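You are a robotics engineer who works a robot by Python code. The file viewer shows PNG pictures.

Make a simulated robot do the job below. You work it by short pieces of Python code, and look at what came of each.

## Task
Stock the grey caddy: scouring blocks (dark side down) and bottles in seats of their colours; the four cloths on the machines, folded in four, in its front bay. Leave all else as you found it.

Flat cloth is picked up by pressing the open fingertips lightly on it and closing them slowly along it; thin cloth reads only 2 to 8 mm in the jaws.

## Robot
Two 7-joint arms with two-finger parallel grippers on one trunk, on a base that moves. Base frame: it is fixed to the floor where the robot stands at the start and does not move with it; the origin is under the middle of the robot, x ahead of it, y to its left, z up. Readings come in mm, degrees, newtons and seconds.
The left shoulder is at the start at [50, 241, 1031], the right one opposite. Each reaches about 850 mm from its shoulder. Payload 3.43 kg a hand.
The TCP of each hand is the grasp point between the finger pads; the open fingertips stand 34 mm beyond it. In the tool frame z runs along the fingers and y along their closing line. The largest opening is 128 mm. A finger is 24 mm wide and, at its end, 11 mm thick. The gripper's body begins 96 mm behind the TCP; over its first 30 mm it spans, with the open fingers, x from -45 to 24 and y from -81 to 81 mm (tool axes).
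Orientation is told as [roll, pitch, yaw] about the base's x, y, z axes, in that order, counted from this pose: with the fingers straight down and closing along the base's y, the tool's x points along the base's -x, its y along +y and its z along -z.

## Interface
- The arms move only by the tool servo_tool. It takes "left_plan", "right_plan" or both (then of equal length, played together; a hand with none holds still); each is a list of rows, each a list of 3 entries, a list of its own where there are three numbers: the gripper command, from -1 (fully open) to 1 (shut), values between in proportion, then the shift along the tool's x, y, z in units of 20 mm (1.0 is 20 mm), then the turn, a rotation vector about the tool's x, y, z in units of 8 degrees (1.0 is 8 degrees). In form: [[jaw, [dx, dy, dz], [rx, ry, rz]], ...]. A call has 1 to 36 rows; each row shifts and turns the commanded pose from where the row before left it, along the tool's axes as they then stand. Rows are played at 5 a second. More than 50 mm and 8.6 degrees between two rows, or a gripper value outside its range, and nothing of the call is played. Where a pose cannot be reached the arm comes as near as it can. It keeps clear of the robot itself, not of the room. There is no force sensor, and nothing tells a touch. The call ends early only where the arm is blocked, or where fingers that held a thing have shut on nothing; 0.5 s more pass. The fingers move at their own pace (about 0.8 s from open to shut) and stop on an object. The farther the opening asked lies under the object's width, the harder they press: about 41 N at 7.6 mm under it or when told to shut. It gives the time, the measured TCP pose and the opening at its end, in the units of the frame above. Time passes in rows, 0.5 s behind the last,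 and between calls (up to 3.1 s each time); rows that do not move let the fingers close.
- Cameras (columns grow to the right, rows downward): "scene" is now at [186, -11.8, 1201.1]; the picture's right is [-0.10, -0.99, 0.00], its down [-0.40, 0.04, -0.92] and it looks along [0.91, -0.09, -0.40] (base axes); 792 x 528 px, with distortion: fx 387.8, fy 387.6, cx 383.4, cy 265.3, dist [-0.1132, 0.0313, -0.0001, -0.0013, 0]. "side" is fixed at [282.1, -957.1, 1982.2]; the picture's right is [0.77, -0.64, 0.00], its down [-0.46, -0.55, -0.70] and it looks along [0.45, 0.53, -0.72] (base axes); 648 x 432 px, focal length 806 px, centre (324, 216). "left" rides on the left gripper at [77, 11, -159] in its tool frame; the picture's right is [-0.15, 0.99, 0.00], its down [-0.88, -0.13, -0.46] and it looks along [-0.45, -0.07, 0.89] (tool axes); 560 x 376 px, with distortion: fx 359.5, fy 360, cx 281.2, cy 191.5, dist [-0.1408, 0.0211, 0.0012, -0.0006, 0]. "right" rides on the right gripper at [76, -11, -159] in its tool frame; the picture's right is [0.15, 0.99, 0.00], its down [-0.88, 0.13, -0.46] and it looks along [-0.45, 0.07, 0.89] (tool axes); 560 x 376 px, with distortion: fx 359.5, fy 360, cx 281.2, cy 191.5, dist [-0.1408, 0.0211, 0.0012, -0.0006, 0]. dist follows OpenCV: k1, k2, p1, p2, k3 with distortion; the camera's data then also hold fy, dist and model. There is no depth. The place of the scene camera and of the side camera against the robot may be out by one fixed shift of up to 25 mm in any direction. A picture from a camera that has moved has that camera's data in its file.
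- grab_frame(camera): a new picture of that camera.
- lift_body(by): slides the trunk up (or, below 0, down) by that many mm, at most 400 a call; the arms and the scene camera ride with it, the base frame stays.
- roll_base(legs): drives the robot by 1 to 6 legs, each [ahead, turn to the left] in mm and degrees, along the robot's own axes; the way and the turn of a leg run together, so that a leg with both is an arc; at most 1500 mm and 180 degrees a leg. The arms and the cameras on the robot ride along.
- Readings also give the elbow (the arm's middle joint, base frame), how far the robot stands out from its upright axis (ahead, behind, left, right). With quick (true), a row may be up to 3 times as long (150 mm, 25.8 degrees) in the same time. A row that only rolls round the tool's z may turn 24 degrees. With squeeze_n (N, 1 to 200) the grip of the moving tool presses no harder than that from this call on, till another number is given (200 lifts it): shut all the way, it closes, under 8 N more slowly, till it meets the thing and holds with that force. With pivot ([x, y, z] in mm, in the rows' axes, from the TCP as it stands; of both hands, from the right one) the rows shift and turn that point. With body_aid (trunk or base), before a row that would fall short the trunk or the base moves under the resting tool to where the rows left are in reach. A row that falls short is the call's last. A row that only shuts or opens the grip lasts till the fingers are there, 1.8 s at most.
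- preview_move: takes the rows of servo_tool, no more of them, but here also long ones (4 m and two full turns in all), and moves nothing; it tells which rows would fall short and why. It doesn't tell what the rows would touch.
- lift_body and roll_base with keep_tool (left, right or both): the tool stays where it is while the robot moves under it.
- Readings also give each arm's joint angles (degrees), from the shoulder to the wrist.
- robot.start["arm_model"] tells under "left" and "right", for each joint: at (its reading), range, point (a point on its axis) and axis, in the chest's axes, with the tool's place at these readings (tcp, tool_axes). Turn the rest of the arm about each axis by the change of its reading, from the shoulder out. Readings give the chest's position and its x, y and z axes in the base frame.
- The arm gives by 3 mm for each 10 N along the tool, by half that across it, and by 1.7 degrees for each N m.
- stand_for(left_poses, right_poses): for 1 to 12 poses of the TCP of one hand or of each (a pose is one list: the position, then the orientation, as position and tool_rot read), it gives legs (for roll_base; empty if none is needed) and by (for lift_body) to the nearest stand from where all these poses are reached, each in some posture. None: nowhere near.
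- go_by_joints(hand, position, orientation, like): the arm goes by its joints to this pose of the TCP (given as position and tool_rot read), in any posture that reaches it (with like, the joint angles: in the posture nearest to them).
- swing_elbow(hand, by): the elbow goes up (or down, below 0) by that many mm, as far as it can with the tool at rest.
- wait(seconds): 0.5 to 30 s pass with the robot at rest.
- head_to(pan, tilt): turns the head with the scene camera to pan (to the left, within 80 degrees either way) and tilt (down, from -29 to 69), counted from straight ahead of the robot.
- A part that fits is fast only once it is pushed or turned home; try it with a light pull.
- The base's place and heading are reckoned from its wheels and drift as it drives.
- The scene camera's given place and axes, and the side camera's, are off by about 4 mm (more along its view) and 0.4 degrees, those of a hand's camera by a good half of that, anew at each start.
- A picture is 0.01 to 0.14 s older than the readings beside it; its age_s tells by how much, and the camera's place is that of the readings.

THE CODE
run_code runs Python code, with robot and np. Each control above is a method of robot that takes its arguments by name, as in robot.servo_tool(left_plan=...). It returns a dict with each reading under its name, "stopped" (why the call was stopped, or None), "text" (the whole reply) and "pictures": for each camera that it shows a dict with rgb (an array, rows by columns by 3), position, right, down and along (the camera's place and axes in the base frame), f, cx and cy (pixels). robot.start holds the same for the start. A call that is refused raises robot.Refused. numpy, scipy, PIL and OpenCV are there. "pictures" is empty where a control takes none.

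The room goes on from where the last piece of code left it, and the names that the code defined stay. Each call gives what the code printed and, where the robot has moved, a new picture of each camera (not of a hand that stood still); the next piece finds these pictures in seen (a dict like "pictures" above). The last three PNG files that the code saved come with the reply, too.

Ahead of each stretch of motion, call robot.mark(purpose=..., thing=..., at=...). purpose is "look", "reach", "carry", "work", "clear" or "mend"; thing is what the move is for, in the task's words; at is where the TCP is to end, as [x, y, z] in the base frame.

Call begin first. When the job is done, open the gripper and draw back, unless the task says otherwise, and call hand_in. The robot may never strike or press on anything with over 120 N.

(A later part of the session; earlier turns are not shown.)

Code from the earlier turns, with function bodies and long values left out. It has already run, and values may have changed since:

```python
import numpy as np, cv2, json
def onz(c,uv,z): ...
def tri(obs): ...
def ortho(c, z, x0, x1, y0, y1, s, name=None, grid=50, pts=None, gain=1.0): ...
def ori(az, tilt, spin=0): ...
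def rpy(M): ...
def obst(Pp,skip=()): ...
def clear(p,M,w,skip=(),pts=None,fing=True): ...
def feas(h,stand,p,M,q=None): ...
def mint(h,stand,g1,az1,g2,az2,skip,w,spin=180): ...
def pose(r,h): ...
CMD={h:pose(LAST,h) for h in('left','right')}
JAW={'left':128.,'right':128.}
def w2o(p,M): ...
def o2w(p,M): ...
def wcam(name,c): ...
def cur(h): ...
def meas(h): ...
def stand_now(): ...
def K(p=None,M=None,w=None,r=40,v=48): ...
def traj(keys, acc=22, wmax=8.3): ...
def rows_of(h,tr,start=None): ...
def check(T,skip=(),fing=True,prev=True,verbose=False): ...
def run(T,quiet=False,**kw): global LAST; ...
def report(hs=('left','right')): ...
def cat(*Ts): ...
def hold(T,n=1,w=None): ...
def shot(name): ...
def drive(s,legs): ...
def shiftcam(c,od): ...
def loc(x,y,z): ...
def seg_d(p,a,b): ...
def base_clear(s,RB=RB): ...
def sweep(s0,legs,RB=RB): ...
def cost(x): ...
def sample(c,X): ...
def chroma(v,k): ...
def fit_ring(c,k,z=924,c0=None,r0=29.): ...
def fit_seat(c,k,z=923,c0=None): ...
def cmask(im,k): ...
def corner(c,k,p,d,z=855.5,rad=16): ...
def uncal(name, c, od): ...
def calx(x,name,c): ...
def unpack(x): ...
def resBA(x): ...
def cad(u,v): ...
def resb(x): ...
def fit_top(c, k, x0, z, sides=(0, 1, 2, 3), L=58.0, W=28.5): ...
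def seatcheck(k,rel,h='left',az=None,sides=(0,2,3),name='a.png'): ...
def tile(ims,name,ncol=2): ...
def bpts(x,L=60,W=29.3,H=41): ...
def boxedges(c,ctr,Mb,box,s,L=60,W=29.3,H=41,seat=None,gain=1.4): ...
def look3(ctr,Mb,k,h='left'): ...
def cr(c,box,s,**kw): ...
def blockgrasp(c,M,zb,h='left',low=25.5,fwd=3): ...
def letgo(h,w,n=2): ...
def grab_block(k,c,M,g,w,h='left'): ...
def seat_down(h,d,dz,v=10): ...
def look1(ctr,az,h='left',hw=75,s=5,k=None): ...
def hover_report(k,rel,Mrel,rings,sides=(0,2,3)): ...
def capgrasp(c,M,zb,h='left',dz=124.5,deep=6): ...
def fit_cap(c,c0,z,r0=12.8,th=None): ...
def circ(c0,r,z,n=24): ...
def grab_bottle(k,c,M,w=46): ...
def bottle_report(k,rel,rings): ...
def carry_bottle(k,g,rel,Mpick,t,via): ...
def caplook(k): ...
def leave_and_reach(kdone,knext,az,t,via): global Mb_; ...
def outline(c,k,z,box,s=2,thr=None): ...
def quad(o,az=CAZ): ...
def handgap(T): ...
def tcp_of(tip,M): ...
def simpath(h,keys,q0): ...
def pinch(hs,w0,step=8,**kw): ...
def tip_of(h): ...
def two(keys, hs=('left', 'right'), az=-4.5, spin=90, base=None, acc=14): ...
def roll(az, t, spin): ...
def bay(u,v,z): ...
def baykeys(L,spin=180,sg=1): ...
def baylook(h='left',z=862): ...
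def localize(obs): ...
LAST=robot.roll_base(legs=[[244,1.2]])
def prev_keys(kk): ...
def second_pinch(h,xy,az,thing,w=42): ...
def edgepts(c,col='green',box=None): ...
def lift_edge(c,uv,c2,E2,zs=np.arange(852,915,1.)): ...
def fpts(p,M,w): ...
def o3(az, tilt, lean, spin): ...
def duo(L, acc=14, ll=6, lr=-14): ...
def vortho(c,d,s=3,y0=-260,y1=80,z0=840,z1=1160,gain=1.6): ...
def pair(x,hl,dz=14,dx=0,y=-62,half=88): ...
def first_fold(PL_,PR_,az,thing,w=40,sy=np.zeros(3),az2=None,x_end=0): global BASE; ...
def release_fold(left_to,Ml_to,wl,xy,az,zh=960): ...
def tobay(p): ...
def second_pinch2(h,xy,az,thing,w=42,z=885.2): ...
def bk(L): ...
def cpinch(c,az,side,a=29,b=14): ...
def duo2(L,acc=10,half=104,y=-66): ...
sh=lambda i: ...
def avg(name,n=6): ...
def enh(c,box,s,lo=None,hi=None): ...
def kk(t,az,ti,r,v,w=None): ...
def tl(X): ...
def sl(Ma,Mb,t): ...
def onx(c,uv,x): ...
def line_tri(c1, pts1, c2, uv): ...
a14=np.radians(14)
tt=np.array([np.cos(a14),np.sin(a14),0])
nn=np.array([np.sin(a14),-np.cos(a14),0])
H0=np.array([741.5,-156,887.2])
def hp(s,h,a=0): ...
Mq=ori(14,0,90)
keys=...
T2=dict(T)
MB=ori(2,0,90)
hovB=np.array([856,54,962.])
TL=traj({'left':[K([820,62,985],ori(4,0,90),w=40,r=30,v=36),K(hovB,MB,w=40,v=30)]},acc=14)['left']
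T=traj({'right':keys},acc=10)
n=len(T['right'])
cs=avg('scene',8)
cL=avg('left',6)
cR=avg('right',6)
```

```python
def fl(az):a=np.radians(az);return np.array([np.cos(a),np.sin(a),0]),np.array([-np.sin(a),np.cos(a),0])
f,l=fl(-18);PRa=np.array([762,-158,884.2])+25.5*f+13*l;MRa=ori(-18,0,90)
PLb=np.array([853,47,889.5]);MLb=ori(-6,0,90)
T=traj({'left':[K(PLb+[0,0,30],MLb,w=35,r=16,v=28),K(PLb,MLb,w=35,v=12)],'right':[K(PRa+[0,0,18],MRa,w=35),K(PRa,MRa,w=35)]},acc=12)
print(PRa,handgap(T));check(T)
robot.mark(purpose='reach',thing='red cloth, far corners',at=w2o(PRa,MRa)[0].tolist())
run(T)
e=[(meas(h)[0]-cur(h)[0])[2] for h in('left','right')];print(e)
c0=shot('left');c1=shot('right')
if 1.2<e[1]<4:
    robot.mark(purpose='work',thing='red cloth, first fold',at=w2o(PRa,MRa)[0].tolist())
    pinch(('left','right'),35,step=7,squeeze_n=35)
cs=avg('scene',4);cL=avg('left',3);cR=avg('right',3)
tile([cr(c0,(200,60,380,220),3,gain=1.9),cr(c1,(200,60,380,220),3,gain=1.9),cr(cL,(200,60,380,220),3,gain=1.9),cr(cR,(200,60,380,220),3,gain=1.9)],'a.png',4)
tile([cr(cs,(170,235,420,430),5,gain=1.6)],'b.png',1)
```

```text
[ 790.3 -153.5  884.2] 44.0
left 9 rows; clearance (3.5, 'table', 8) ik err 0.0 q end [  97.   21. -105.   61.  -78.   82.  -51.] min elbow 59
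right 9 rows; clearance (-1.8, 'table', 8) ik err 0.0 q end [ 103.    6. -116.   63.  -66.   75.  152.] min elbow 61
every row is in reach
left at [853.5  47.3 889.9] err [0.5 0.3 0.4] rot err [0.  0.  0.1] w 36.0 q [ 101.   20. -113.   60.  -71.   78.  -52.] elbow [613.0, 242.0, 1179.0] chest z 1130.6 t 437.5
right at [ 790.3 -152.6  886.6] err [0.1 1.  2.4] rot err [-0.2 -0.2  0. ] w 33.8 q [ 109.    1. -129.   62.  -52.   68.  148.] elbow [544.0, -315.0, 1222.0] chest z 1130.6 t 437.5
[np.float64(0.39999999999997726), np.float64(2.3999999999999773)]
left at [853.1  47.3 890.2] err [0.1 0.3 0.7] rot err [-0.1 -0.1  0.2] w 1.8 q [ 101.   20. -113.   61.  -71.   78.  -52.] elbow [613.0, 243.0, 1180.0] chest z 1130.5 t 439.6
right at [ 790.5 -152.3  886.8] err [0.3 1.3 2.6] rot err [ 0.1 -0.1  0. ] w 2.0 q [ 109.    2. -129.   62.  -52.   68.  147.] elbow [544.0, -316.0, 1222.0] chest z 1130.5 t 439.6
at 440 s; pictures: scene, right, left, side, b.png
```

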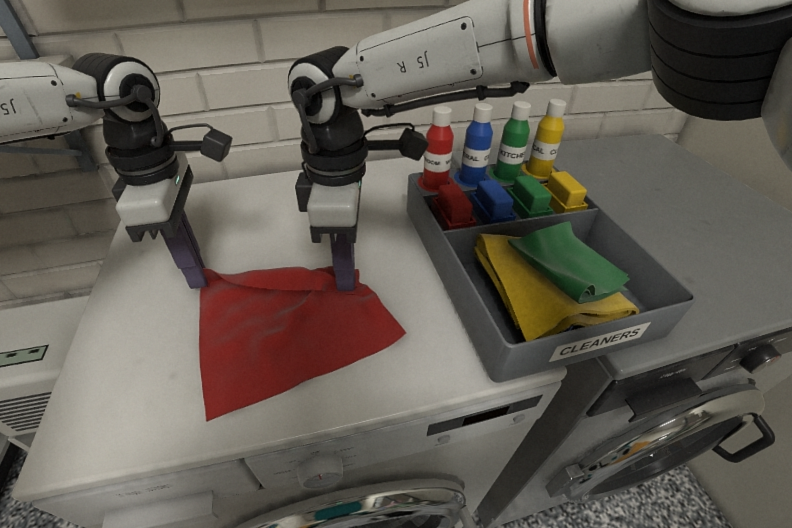

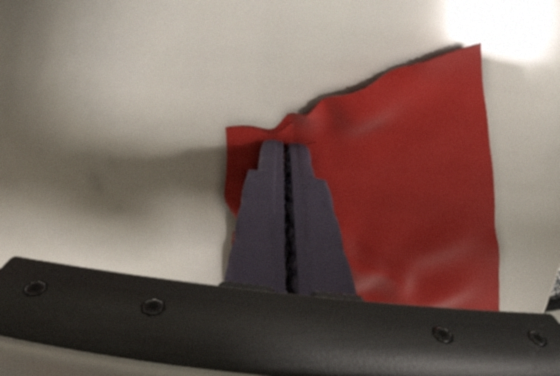

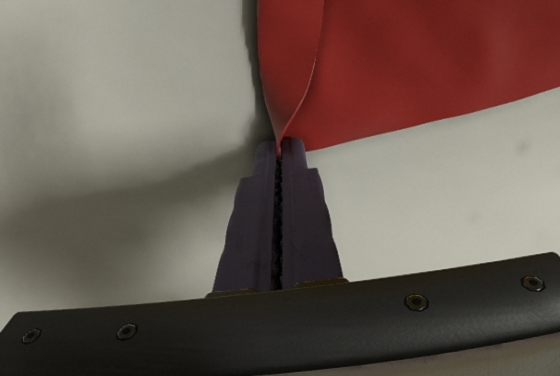

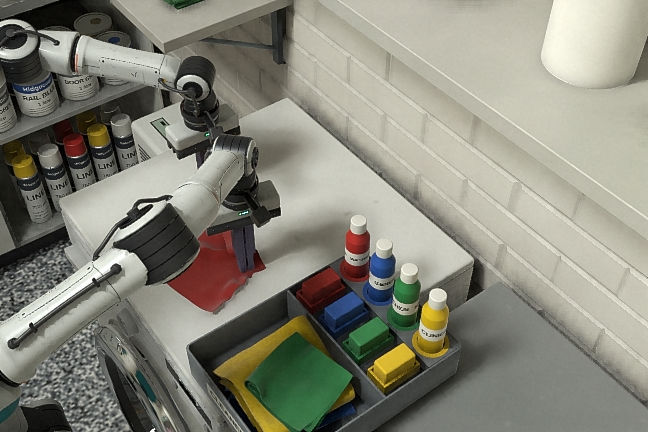

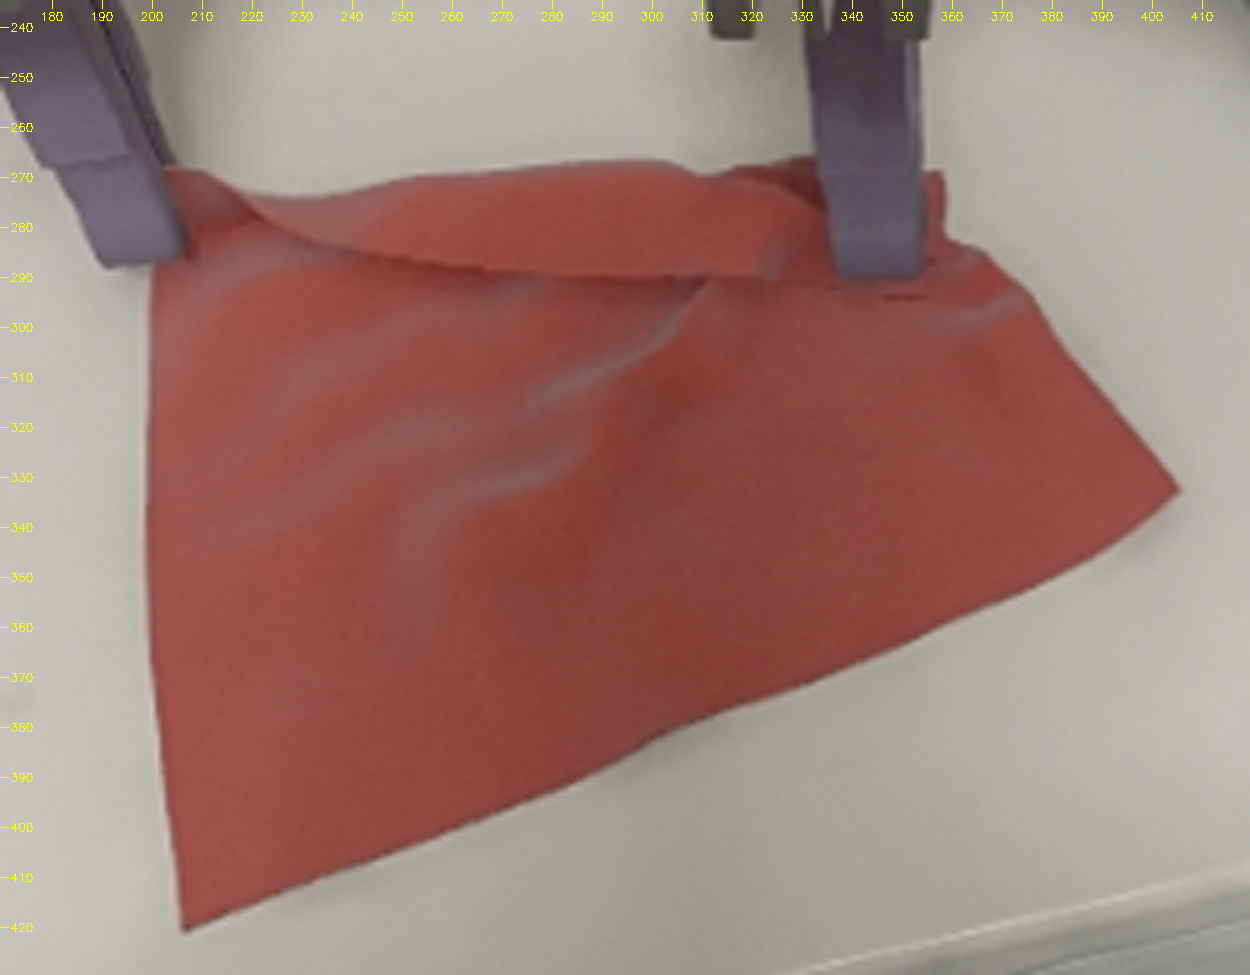

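```python
kl=[];kr=[]
for (xl,yl,hl,al,til),(xr,yr,hr,ar),r,v in [((830,45,36,-3,3),(784,-158,24,-12),30,18),((748,37,62,5,10),(758,-172,40,2),50,24),((690,30,40,8,16),(734,-178,30,7),30,18),((670,28,20,8,20),(724,-180,16,8),0,12)]:
    Ma=ori(al,til,90);Mb=ori(ar,0,90)
    kl.append(K(tcp_of((xl,yl,852+hl),Ma),Ma,r=r,v=v));kr.append(K(tcp_of((xr,yr,852+hr),Mb),Mb))
T=traj({'left':kl,'right':kr},acc=8)
check(T);print(handgap(T))
print([round(np.linalg.norm(a[0]+34*a[1][:,2]-b[0]-34*b[1][:,2])) for a,b in zip(T['left'],T['right'])])
robot.mark(purpose='work',thing='red cloth, first fold',at=w2o(*T['right'][-1][:2])[0].tolist())
if handgap(T)>18:run(T)
cs=avg('scene',4);cd=avg('side',4);cL=avg('left',3);cR=avg('right',3)
tile([cr(cs,(150,255,430,440),5,gain=1.6)],'a.png',1)
```

```text
left 13 rows; clearance (9.7, 'table', 0) ik err 0.0 q end [ 108.   32. -109.  127. -103.   80.   21.] min elbow 64
right 13 rows; clearance (3.2, 'table', 0) ik err 0.0 q end [ 107.   19. -112.   87.  -73.   75.  137.] min elbow 63
every row is in reach
56.0
[210, 209, 208, 207, 208, 208, 210, 211, 211, 212, 213, 214, 215]
left at [659.   26.1 904.4] err [ 0.5 -0.3  0.5] rot err [ 0.2  0.1 -0.2] w 1.8 q [ 119.   28. -120.  127.  -98.   70.   23.] elbow [577.0, 288.0, 1258.0] chest z 1130.7 t 442.7
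right at [ 724.1 -178.9  902.6] err [0.1 1.1 0.6] rot err [ 0.1 -0.1 -0.2] w 2.0 q [ 118.   13. -128.   87.  -58.   64.  132.] elbow [516.0, -373.0, 1261.0] chest z 1130.7 t 442.7
at 443 s; pictures: scene, right, left, side, a.png
```

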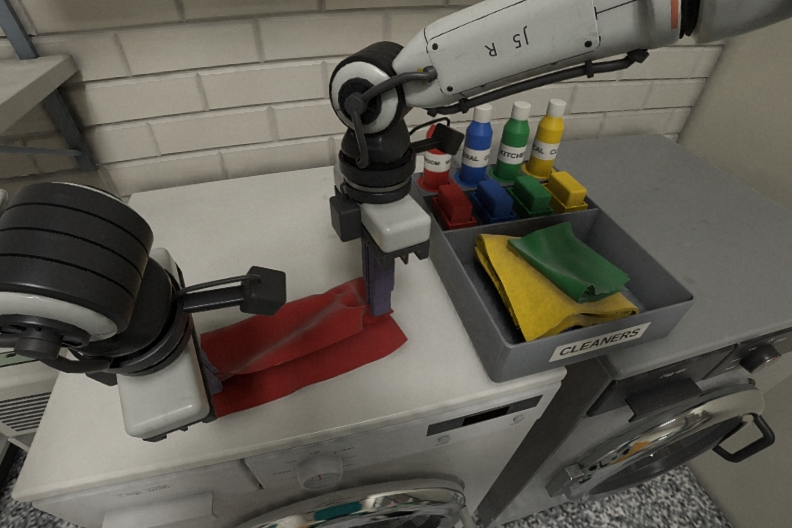

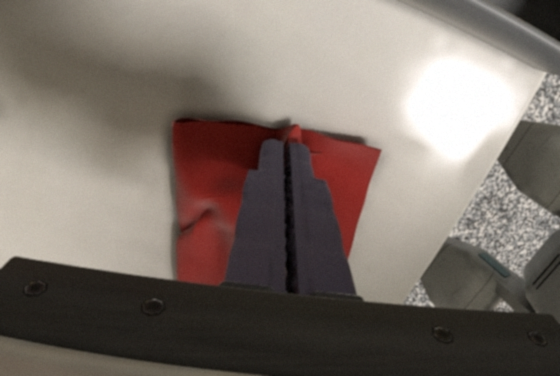

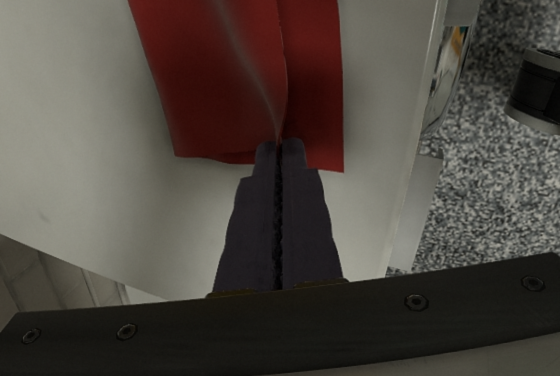

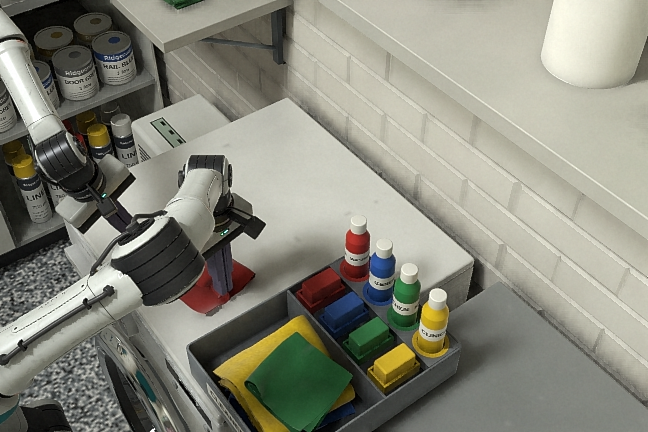

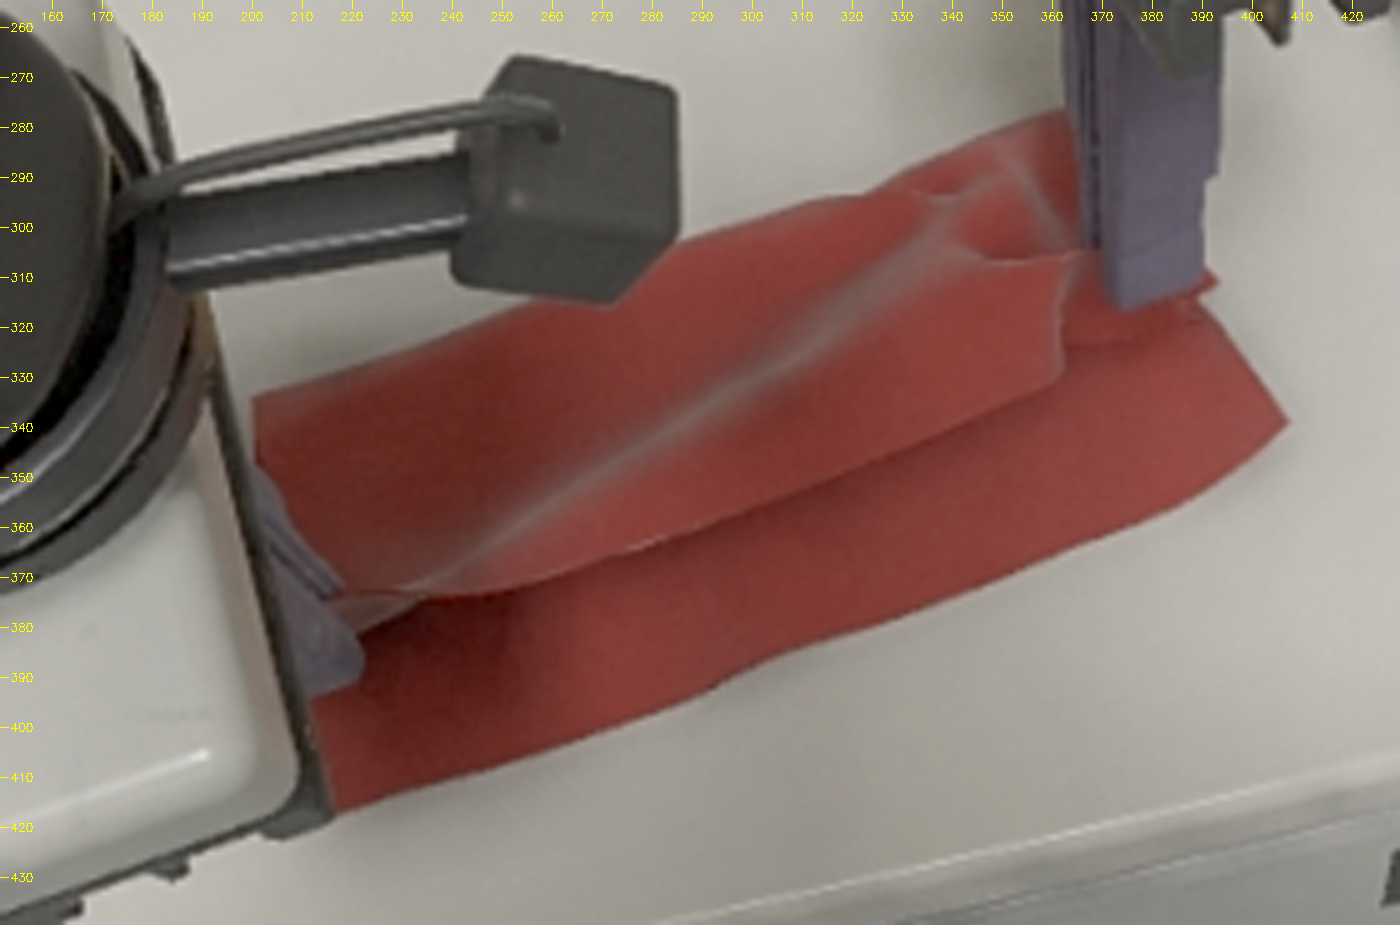

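```python
cs=avg('scene',8);cd=avg('side',8);cL=avg('left',4);cR=avg('right',6)
tile([cr(cR,(160,105,395,290),4.5,gain=1.9),cr(cd,(175,255,265,325),10,gain=1.6)],'a.png',2)
tile([ortho(cL,854,600,830,-110,90,3.5,gain=1.9),ortho(cR,854,620,850,-240,-60,3.5,gain=1.9)],'b.png',2)
print('D',tri([(cs,(407,339)),(cR,(381,150))]),'C',onz(cL,(344,172),853),'foldL',onz(cL,(175,156),854),'foldR',onz(cR,(175,122),854))
```

```text
D (array([ 669.3, -199. ,  864.3]), [array([0.8, 0.2]), array([-1.3,  1.2])]) C [637.7  41.9 853. ] foldL [759.8  47.  854. ] foldR [ 789.4 -178.9  854. ]
at 443 s; pictures: b.png
```

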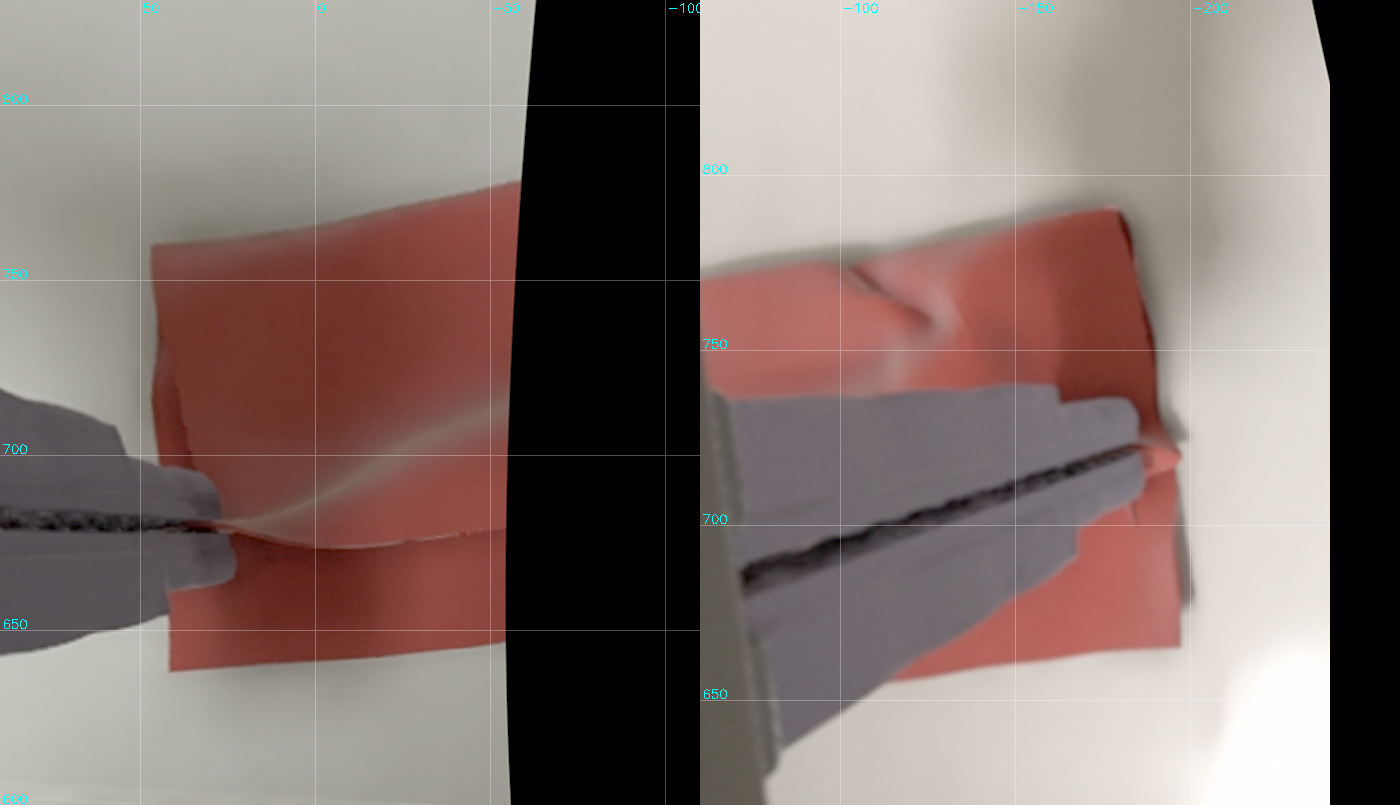

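View /workdir/runs/start0/a.png

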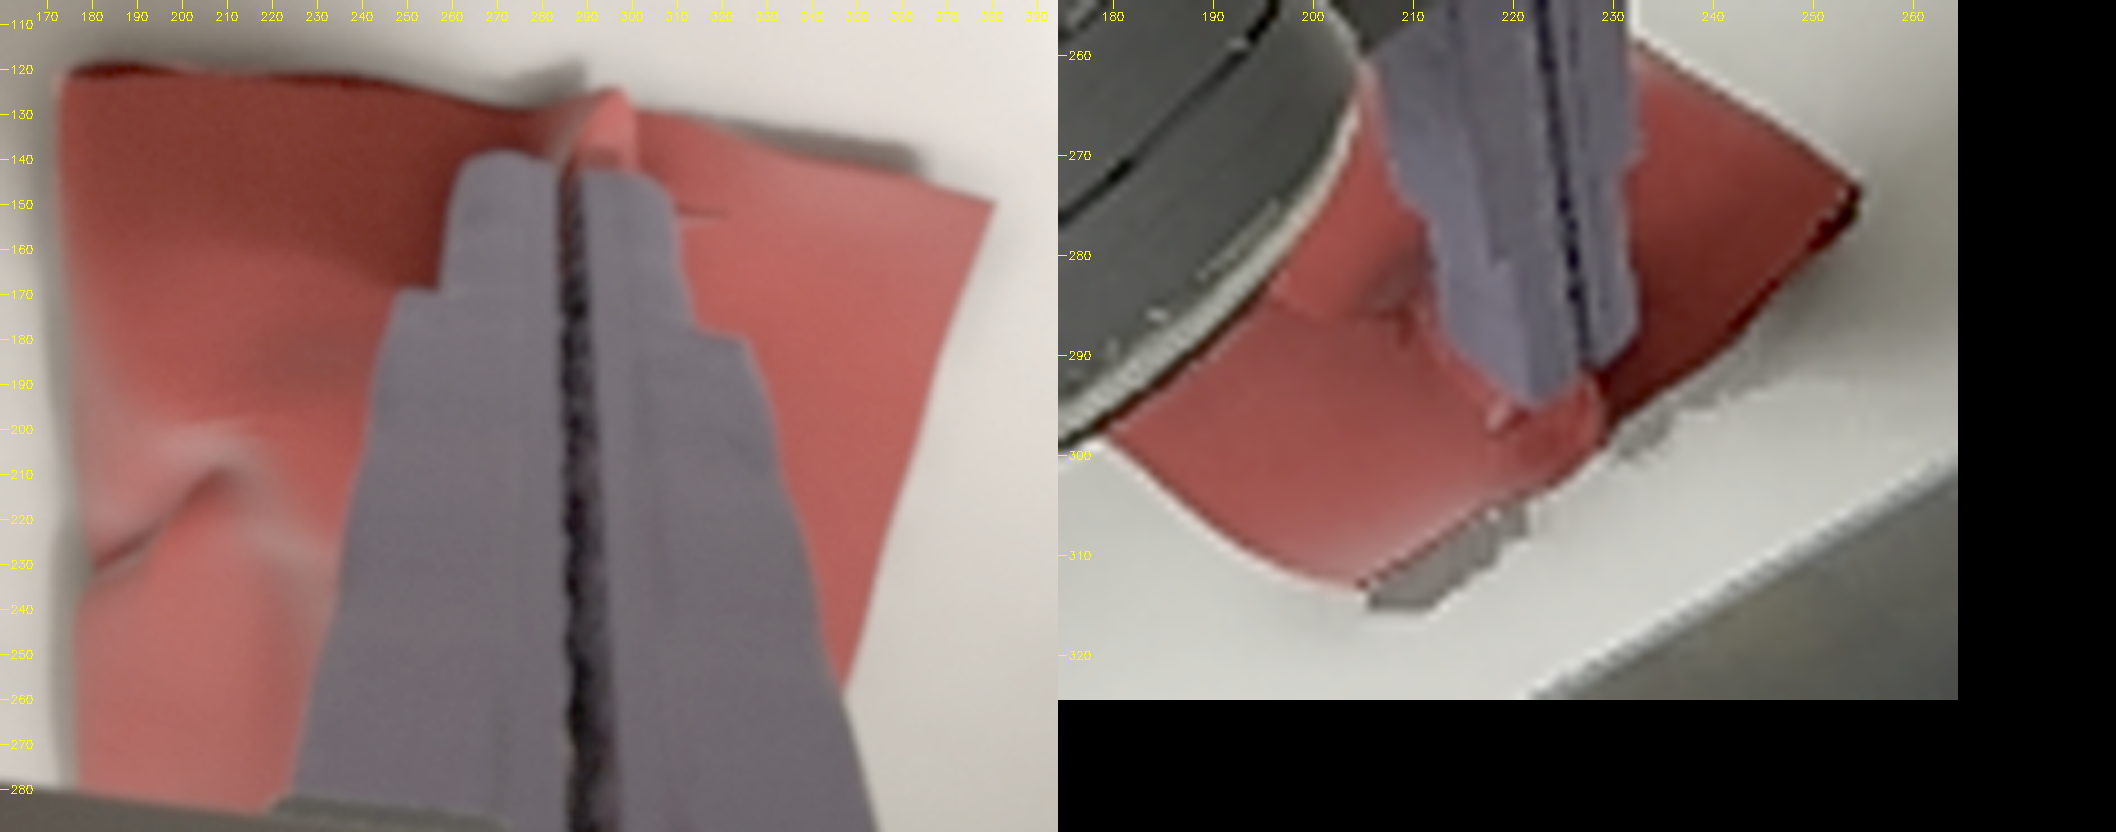

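```python
f,l=fl(8);Ml=ori(8,20,90);Mr=ori(8,0,90)
tL=np.array([664,29,858.5]);pR=np.array([722,-180,884.4])
T0=traj({'left':[K(tcp_of(tL,Ml),Ml,v=10)],'right':[K(pR,Mr)]},acc=8)
L=[];Rr=[]
for i,(w,dx,h,ti,wr) in enumerate([(22,0,9,16,14),(22,-1,12,11,14),(22,-5,13,6,22),(22,-14,13,2,30),(22,-24,10,0,38),(22,-33,6,0,44),(22,-41,4,0,44)]):
    M=ori(8,ti,90);L.append((tcp_of(np.r_[tL[:2],852+h]+dx*f,M),M,w))
    Rr.append((pR-f*[2,6,10,14,18,21,21][i],Mr,wr))
T1={'left':L,'right':Rr}
sv=dict(JAW),dict(CMD)
for h in T1:JAW[h]=T1[h][-1][2];CMD[h]=w2o(T1[h][-1][0],T1[h][-1][1])
park=np.array([742,170,1031.]);Mpark=ori(0,14,125);M2=ori(7,0,180)
T2=traj({'left':[K(L[-1][0]+[0,6,60],ori(8,0,92),r=40,v=34),K(park,Mpark,w=60,v=46)],'right':[K(Rr[-1][0]+[0,0,58],ori(8,0,92),r=40),K([768,-67,965],M2,w=50)]},acc=16)
JAW.update(sv[0]);CMD.update(sv[1])
T=cat(T0,T1,T2);check(T);print(handgap(T))
if handgap(T)>18:
    robot.mark(purpose='work',thing='red cloth, first fold',at=w2o(pR,Mr)[0].tolist());run(cat(T0,T1),quiet=True)
    print([(meas(h)[0]-cur(h)[0]).round(1) for h in('left','right')])
    robot.mark(purpose='reach',thing='red cloth, middle of the fold',at=w2o(np.array([768,-67,965.]),M2)[0].tolist());run(T2)
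    cs=avg('scene',6);cd=avg('side',4);cR=avg('right',4)
    tile([ortho(cs,855,600,840,-230,80,3,gain=1.5),ortho(cR,855,600,840,-230,80,3,gain=1.7)],'a.png',2)
```

```text
left 25 rows; clearance (2.7, 'table', 2) ik err 0.0 q end [117.  58. -99. 110. -84.  91.   4.] min elbow 110
right 25 rows; clearance (-1.6, 'table', 2) ik err 0.0 q end [103.  -3. -99.  57. -74.  89.  45.] min elbow 57
every row is in reach
55.0
[array([0.4, 0.3, 0.2]), array([0.3, 1.5, 2.8])]
left at [ 742.7  170.3 1031.7] err [0.7 0.3 0.7] rot err [-0.2  0.   0.2] w 59.8 q [ 131.   55. -116.  110.  -78.   83.    2.] elbow [492.0, 416.0, 1250.0] chest z 1131.9 t 448.6
right at [767.4 -66.3 965.3] err [-0.6  0.7  0.3] rot err [ 0.2  0.1 -0.2] w 50.0 q [ 109.   -4. -109.   58.  -63.   84.   43.] elbow [545.0, -281.0, 1225.0] chest z 1131.9 t 448.6
at 449 s; pictures: scene, right, left, side, a.png
```

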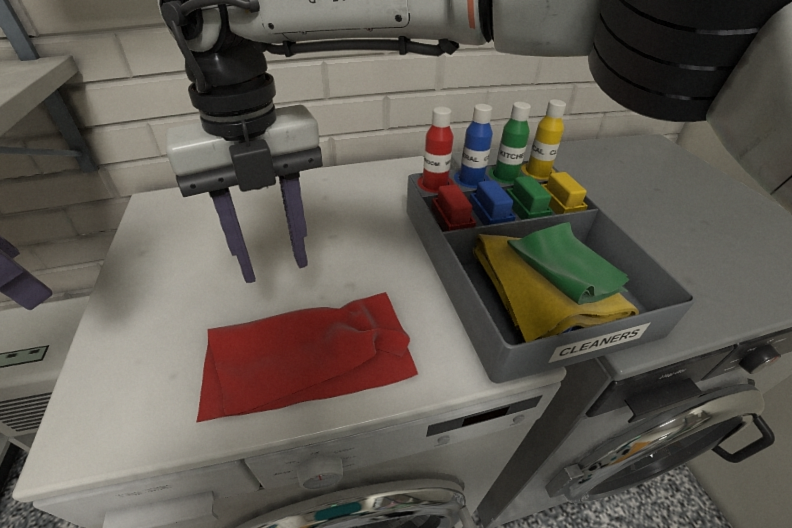

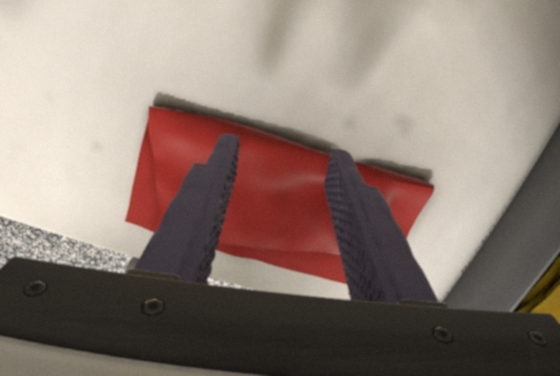

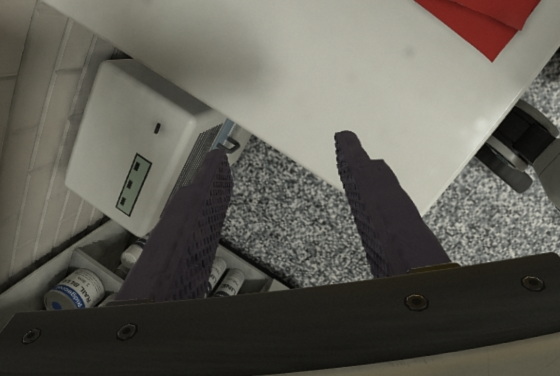

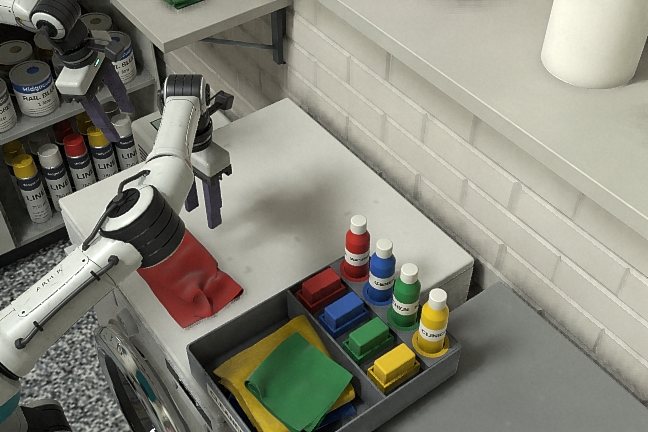

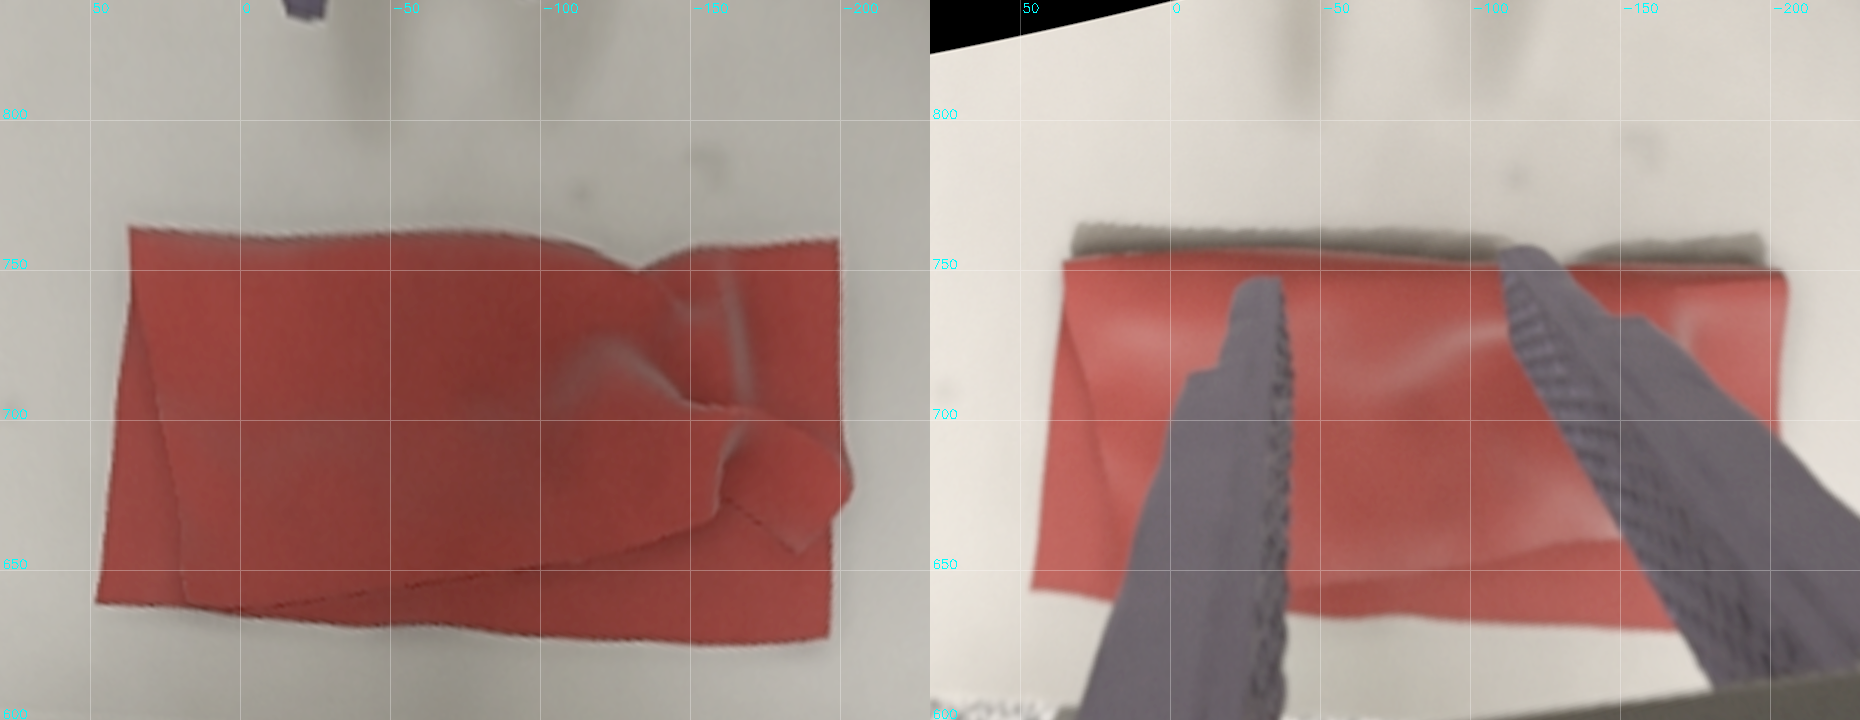

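```python
cs=avg('scene',8);cd=avg('side',10);cR=avg('right',6);cL=avg('left',4)
tile([cr(cs,(310,280,425,400),8,gain=1.7),cr(cd,(150,245,250,335),10,gain=1.6)],'a.png',2)
tile([cr(cR,(110,80,450,300),4,gain=1.9),cr(cL,(400,0,560,80),4,gain=1.9)],'b.png',2)
```

```text
at 449 s; pictures: a.png
```

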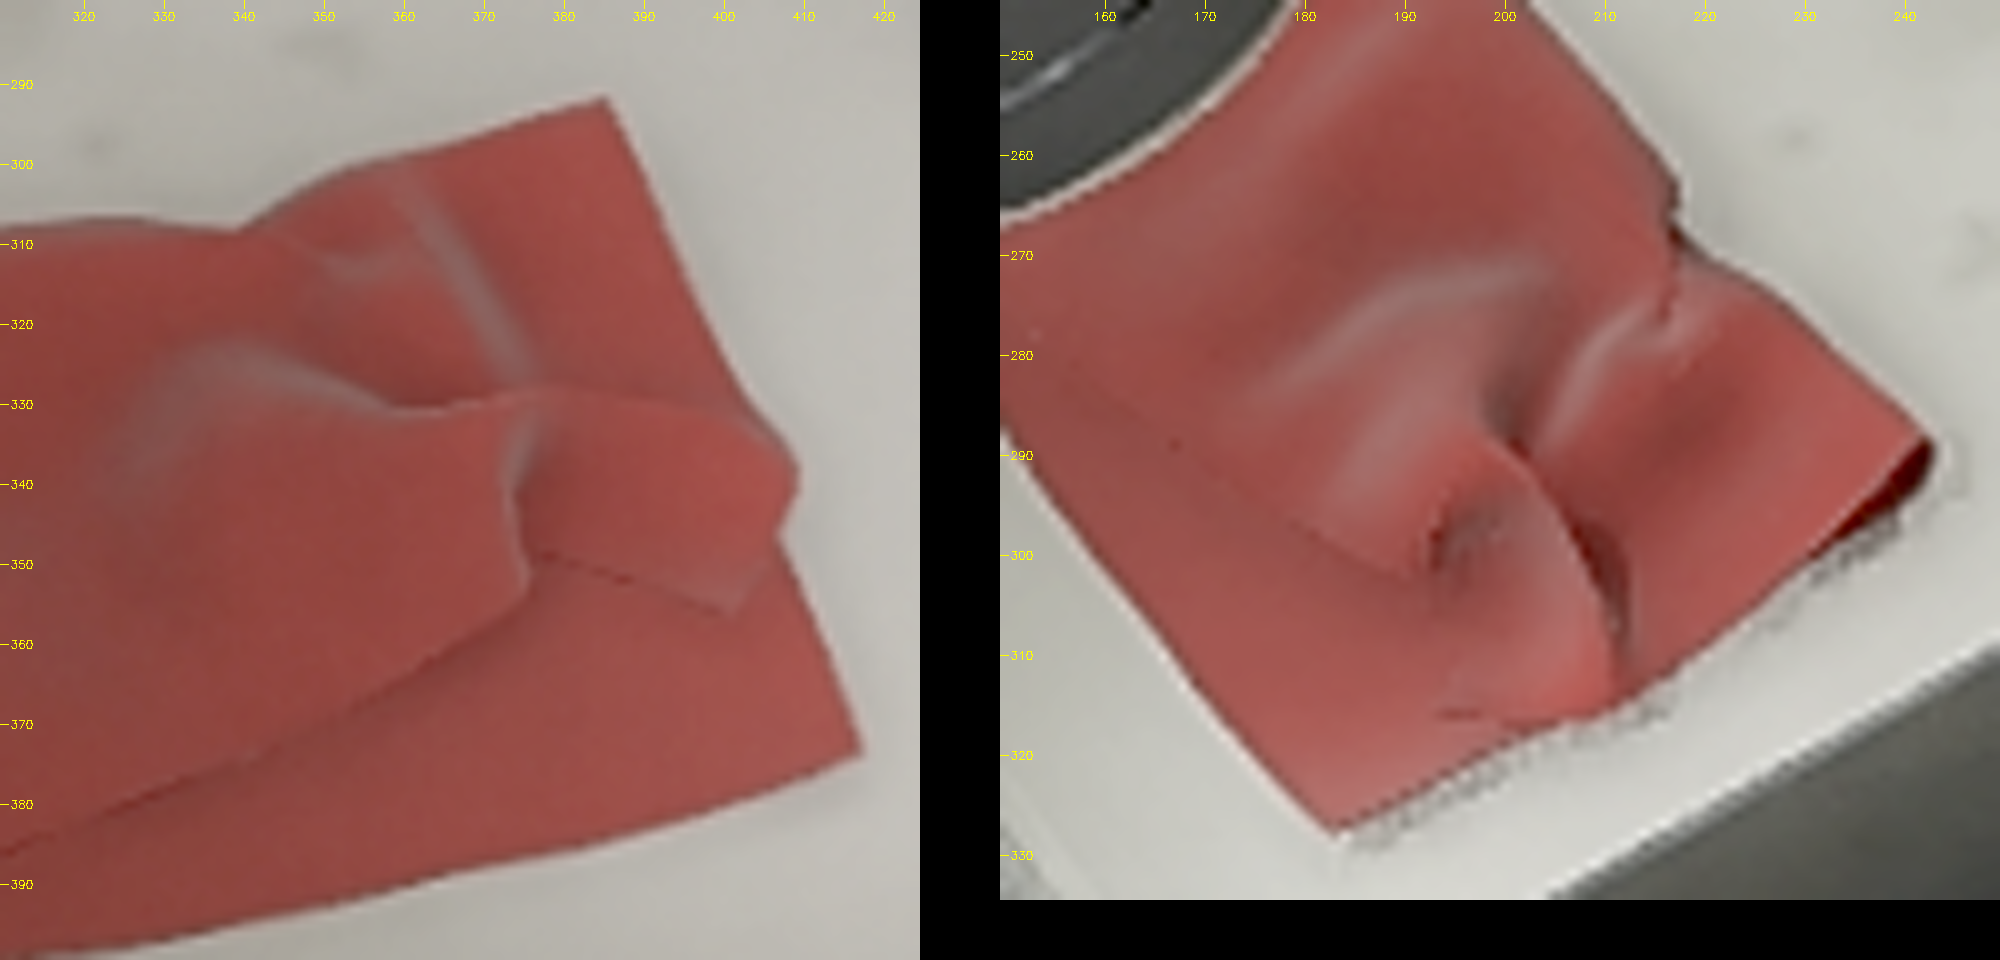

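```python
print('A',tri([(cs,(401,356)),(cd,(193,316))]))
print('tail left',tri([(cs,(376.5,348.5)),(cd,(196,302))]))
print('pleat',tri([(cs,(375,353.5)),(cd,(191.5,302))]))
print('ridge',tri([(cs,(376,328)),(cd,(200,289.5))]),tri([(cs,(409,338)),(cd,(211,315))]))
print('D',tri([(cs,(417,373.5)),(cd,(183,328))]),'foldR',tri([(cs,(385.5,291.5)),(cd,(242.5,288.5)),(cR,(432,185))]))
print('foldL',tri([(cs,(208,329)),(cR,(150,107))]),'C',onz(cs,(198,421),853),onz(cR,(126,221),853))
st=stand_now()
for ya in(-80,-95,-110):
  for le in (12,22,30):
    for lr in (0,-8):
        Ma=o3(0,0,le,180);Mb=o3(0,0,lr,180);pa=tcp_of((738,ya,853),Ma);pb=tcp_of((664,-183,853),Mb)
        print(ya,le,lr,handgap({'left':[(pa,Ma,0)],'right':[(pb,Mb,0)]}),feas('left',st,pa,Ma,np.array(LAST['left_joint angles']))[:2],clear(pb,Mb,0,('table',)))
```

```text
A (array([ 654.8, -185.9,  855.9]), [array([0.1, 0.2]), array([ 0.1, -0.1])])
tail left (array([ 676.3, -161.9,  852.6]), [array([-0.1, -0.2]), array([-0.1,  0.1])])
pleat (array([ 669.6, -157.9,  853.7]), [array([-0.2, -0.4]), array([-0.2,  0.3])])
ridge (array([ 686.3, -164.2,  880.5]), [array([-0.4, -0.6]), array([-0.2,  0.4])]) (array([ 678.7, -203.9,  855. ]), [array([-0.4, -0.7]), array([-0.3,  0.5])])
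D (array([ 627.8, -195.8,  855.2]), [array([-0. , -0.1]), array([-0.,  0.])]) foldR (array([ 752.2, -197.3,  864. ]), [array([0.1, 0.1]), array([ 0.4, -0.1]), array([-0.6,  0.5])])
foldL (array([755.5,  32.7, 864.1]), [array([ 0.5, -0. ]), array([-0.8, -0.1])]) C [640.3  46.8 853. ] [641.8  46.1 853. ]
-80 12 0 8.0 (np.True_, array([ 102.8,   21. , -110.3,   88.7,  -72.9,   63.6,   69.4])) (np.float64(61.9), 'caddyL')
-80 12 -8 8.0 (np.True_, array([ 102.8,   21. , -110.3,   88.7,  -72.9,   63.6,   69.4])) (np.float64(48.5), 'caddyL')
-80 22 0 8.0 (np.True_, array([ 100.6,   29. , -109.5,   93.8,  -72.1,   54.9,   65.2])) (np.float64(61.9), 'caddyL')
-80 22 -8 25.0 (np.True_, array([ 100.6,   29. , -109.5,   93.8,  -72.1,   54.9,   65.2])) (np.float64(48.5), 'caddyL')
-80 30 0 22.0 (np.True_, array([  97.9,   34.8, -108.7,   96.5,  -69.9,   48.2,   59.8])) (np.float64(61.9), 'caddyL')
-80 30 -8 43.0 (np.True_, array([  97.9,   34.8, -108.7,   96.5,  -69.9,   48.2,   59.8])) (np.float64(48.5), 'caddyL')
-95 12 0 5.0 (np.True_, array([ 102.5,   18.4, -110.1,   86.7,  -72.5,   63.7,   70. ])) (np.float64(61.9), 'caddyL')
-95 12 -8 8.0 (np.True_, array([ 102.5,   18.4, -110.1,   86.7,  -72.5,   63.7,   70. ])) (np.float64(48.5), 'caddyL')
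-95 22 0 8.0 (np.True_, array([ 100.5,   26.4, -109.4,   92.2,  -71.9,   54.7,   66.2])) (np.float64(61.9), 'caddyL')
-95 22 -8 12.0 (np.True_, array([ 100.5,   26.4, -109.4,   92.2,  -71.9,   54.7,   66.2])) (np.float64(48.5), 'caddyL')
-95 30 0 12.0 (np.True_, array([  97.8,   32.2, -108.7,   95.3,  -70.1,   47.7,   61.1])) (np.float64(61.9), 'caddyL')
-95 30 -8 31.0 (np.True_, array([  97.8,   32.2, -108.7,   95.3,  -70.1,   47.7,   61.1])) (np.float64(48.5), 'caddyL')
-110 12 0 3.0 (np.True_, array([ 102.2,   15.8, -109.8,   84.5,  -72.1,   63.8,   70.4])) (np.float64(61.9), 'caddyL')
-110 12 -8 8.0 (np.True_, array([ 102.2,   15.8, -109.8,   84.5,  -72.1,   63.8,   70.4])) (np.float64(48.5), 'caddyL')
-110 22 0 8.0 (np.True_, array([ 100.3,   23.9, -109.2,   90.5,  -71.7,   54.5,   67.1])) (np.float64(61.9), 'caddyL')
-110 22 -8 8.0 (np.True_, array([ 100.3,   23.9, -109.2,   90.5,  -71.7,   54.5,   67.1])) (np.float64(48.5), 'caddyL')
-110 30 0 8.0 (np.True_, array([  97.8,   29.7, -108.7,   93.8,  -70.2,   47.3,   62.4])) (np.float64(61.9), 'caddyL')
-110 30 -8 21.0 (np.True_, array([  97.8,   29.7, -108.7,   93.8,  -70.2,   47.3,   62.4])) (np.float64(48.5), 'caddyL')
at 449 s; pictures: none, as the robot has not moved
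```

```python
Ma=o3(0,0,30,180);Mb=o3(0,0,-8,180)
tA=np.array([738,-84,854.5]);tB=np.array([662,-175,852.2])
kl=[K(tcp_of(tA+[0,70,70],Ma),Ma,w=0,r=40,v=44),K(tcp_of(tA+[0,6,22],Ma),Ma,r=14,v=26),K(tcp_of(tA,Ma),Ma,v=10)]
kr=[K(tcp_of(tB+[6,6,62],Mb),Mb,w=0,r=40),K(tcp_of(tB+[-3,0,24],Mb),Mb,r=14),K(tcp_of(tB,Mb),Mb)]
T=traj({'left':kl,'right':kr},acc=14);check(T);print(handgap(T))
if handgap(T)>18:
    robot.mark(purpose='mend',thing='red cloth, smooth the top layer',at=w2o(*T['right'][-1][:2])[0].tolist());run(T)
    cs=avg('scene',3);cd=avg('side',4);cR=avg('right',3);cL=avg('left',3)
    tile([cr(cs,(280,270,440,410),6,gain=1.7),cr(cd,(140,235,260,345),7,gain=1.6)],'a.png',2)
```

```text
left 15 rows; clearance (-3.0, 'table', 14) ik err 0.0 q end [ 91.  36. -99.  96. -76.  54.  62.] min elbow 96
right 15 rows; clearance (-1.3, 'table', 14) ik err 0.0 q end [ 100.   32. -104.  105.  -81.   72.   63.] min elbow 59
every row is in reach
33.0
left at [739.  -67.8 886.5] err [ 1.  -0.8  2.6] rot err [-0.  -0.2 -0.1] w 0.0 q [ 105.   32. -118.   96.  -62.   43.   57.] elbow [594.0, 305.0, 1192.0] chest z 1131.3 t 452.1
right at [ 661.7 -177.6  887.5] err [-0.3  2.2  1.6] rot err [-0.2 -0.1  0.1] w 0.0 q [ 110.   28. -117.  105.  -72.   63.   61.] elbow [497.0, -448.0, 1221.0] chest z 1131.3 t 452.1
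at 452 s; pictures: scene, right, left, side, a.png
```

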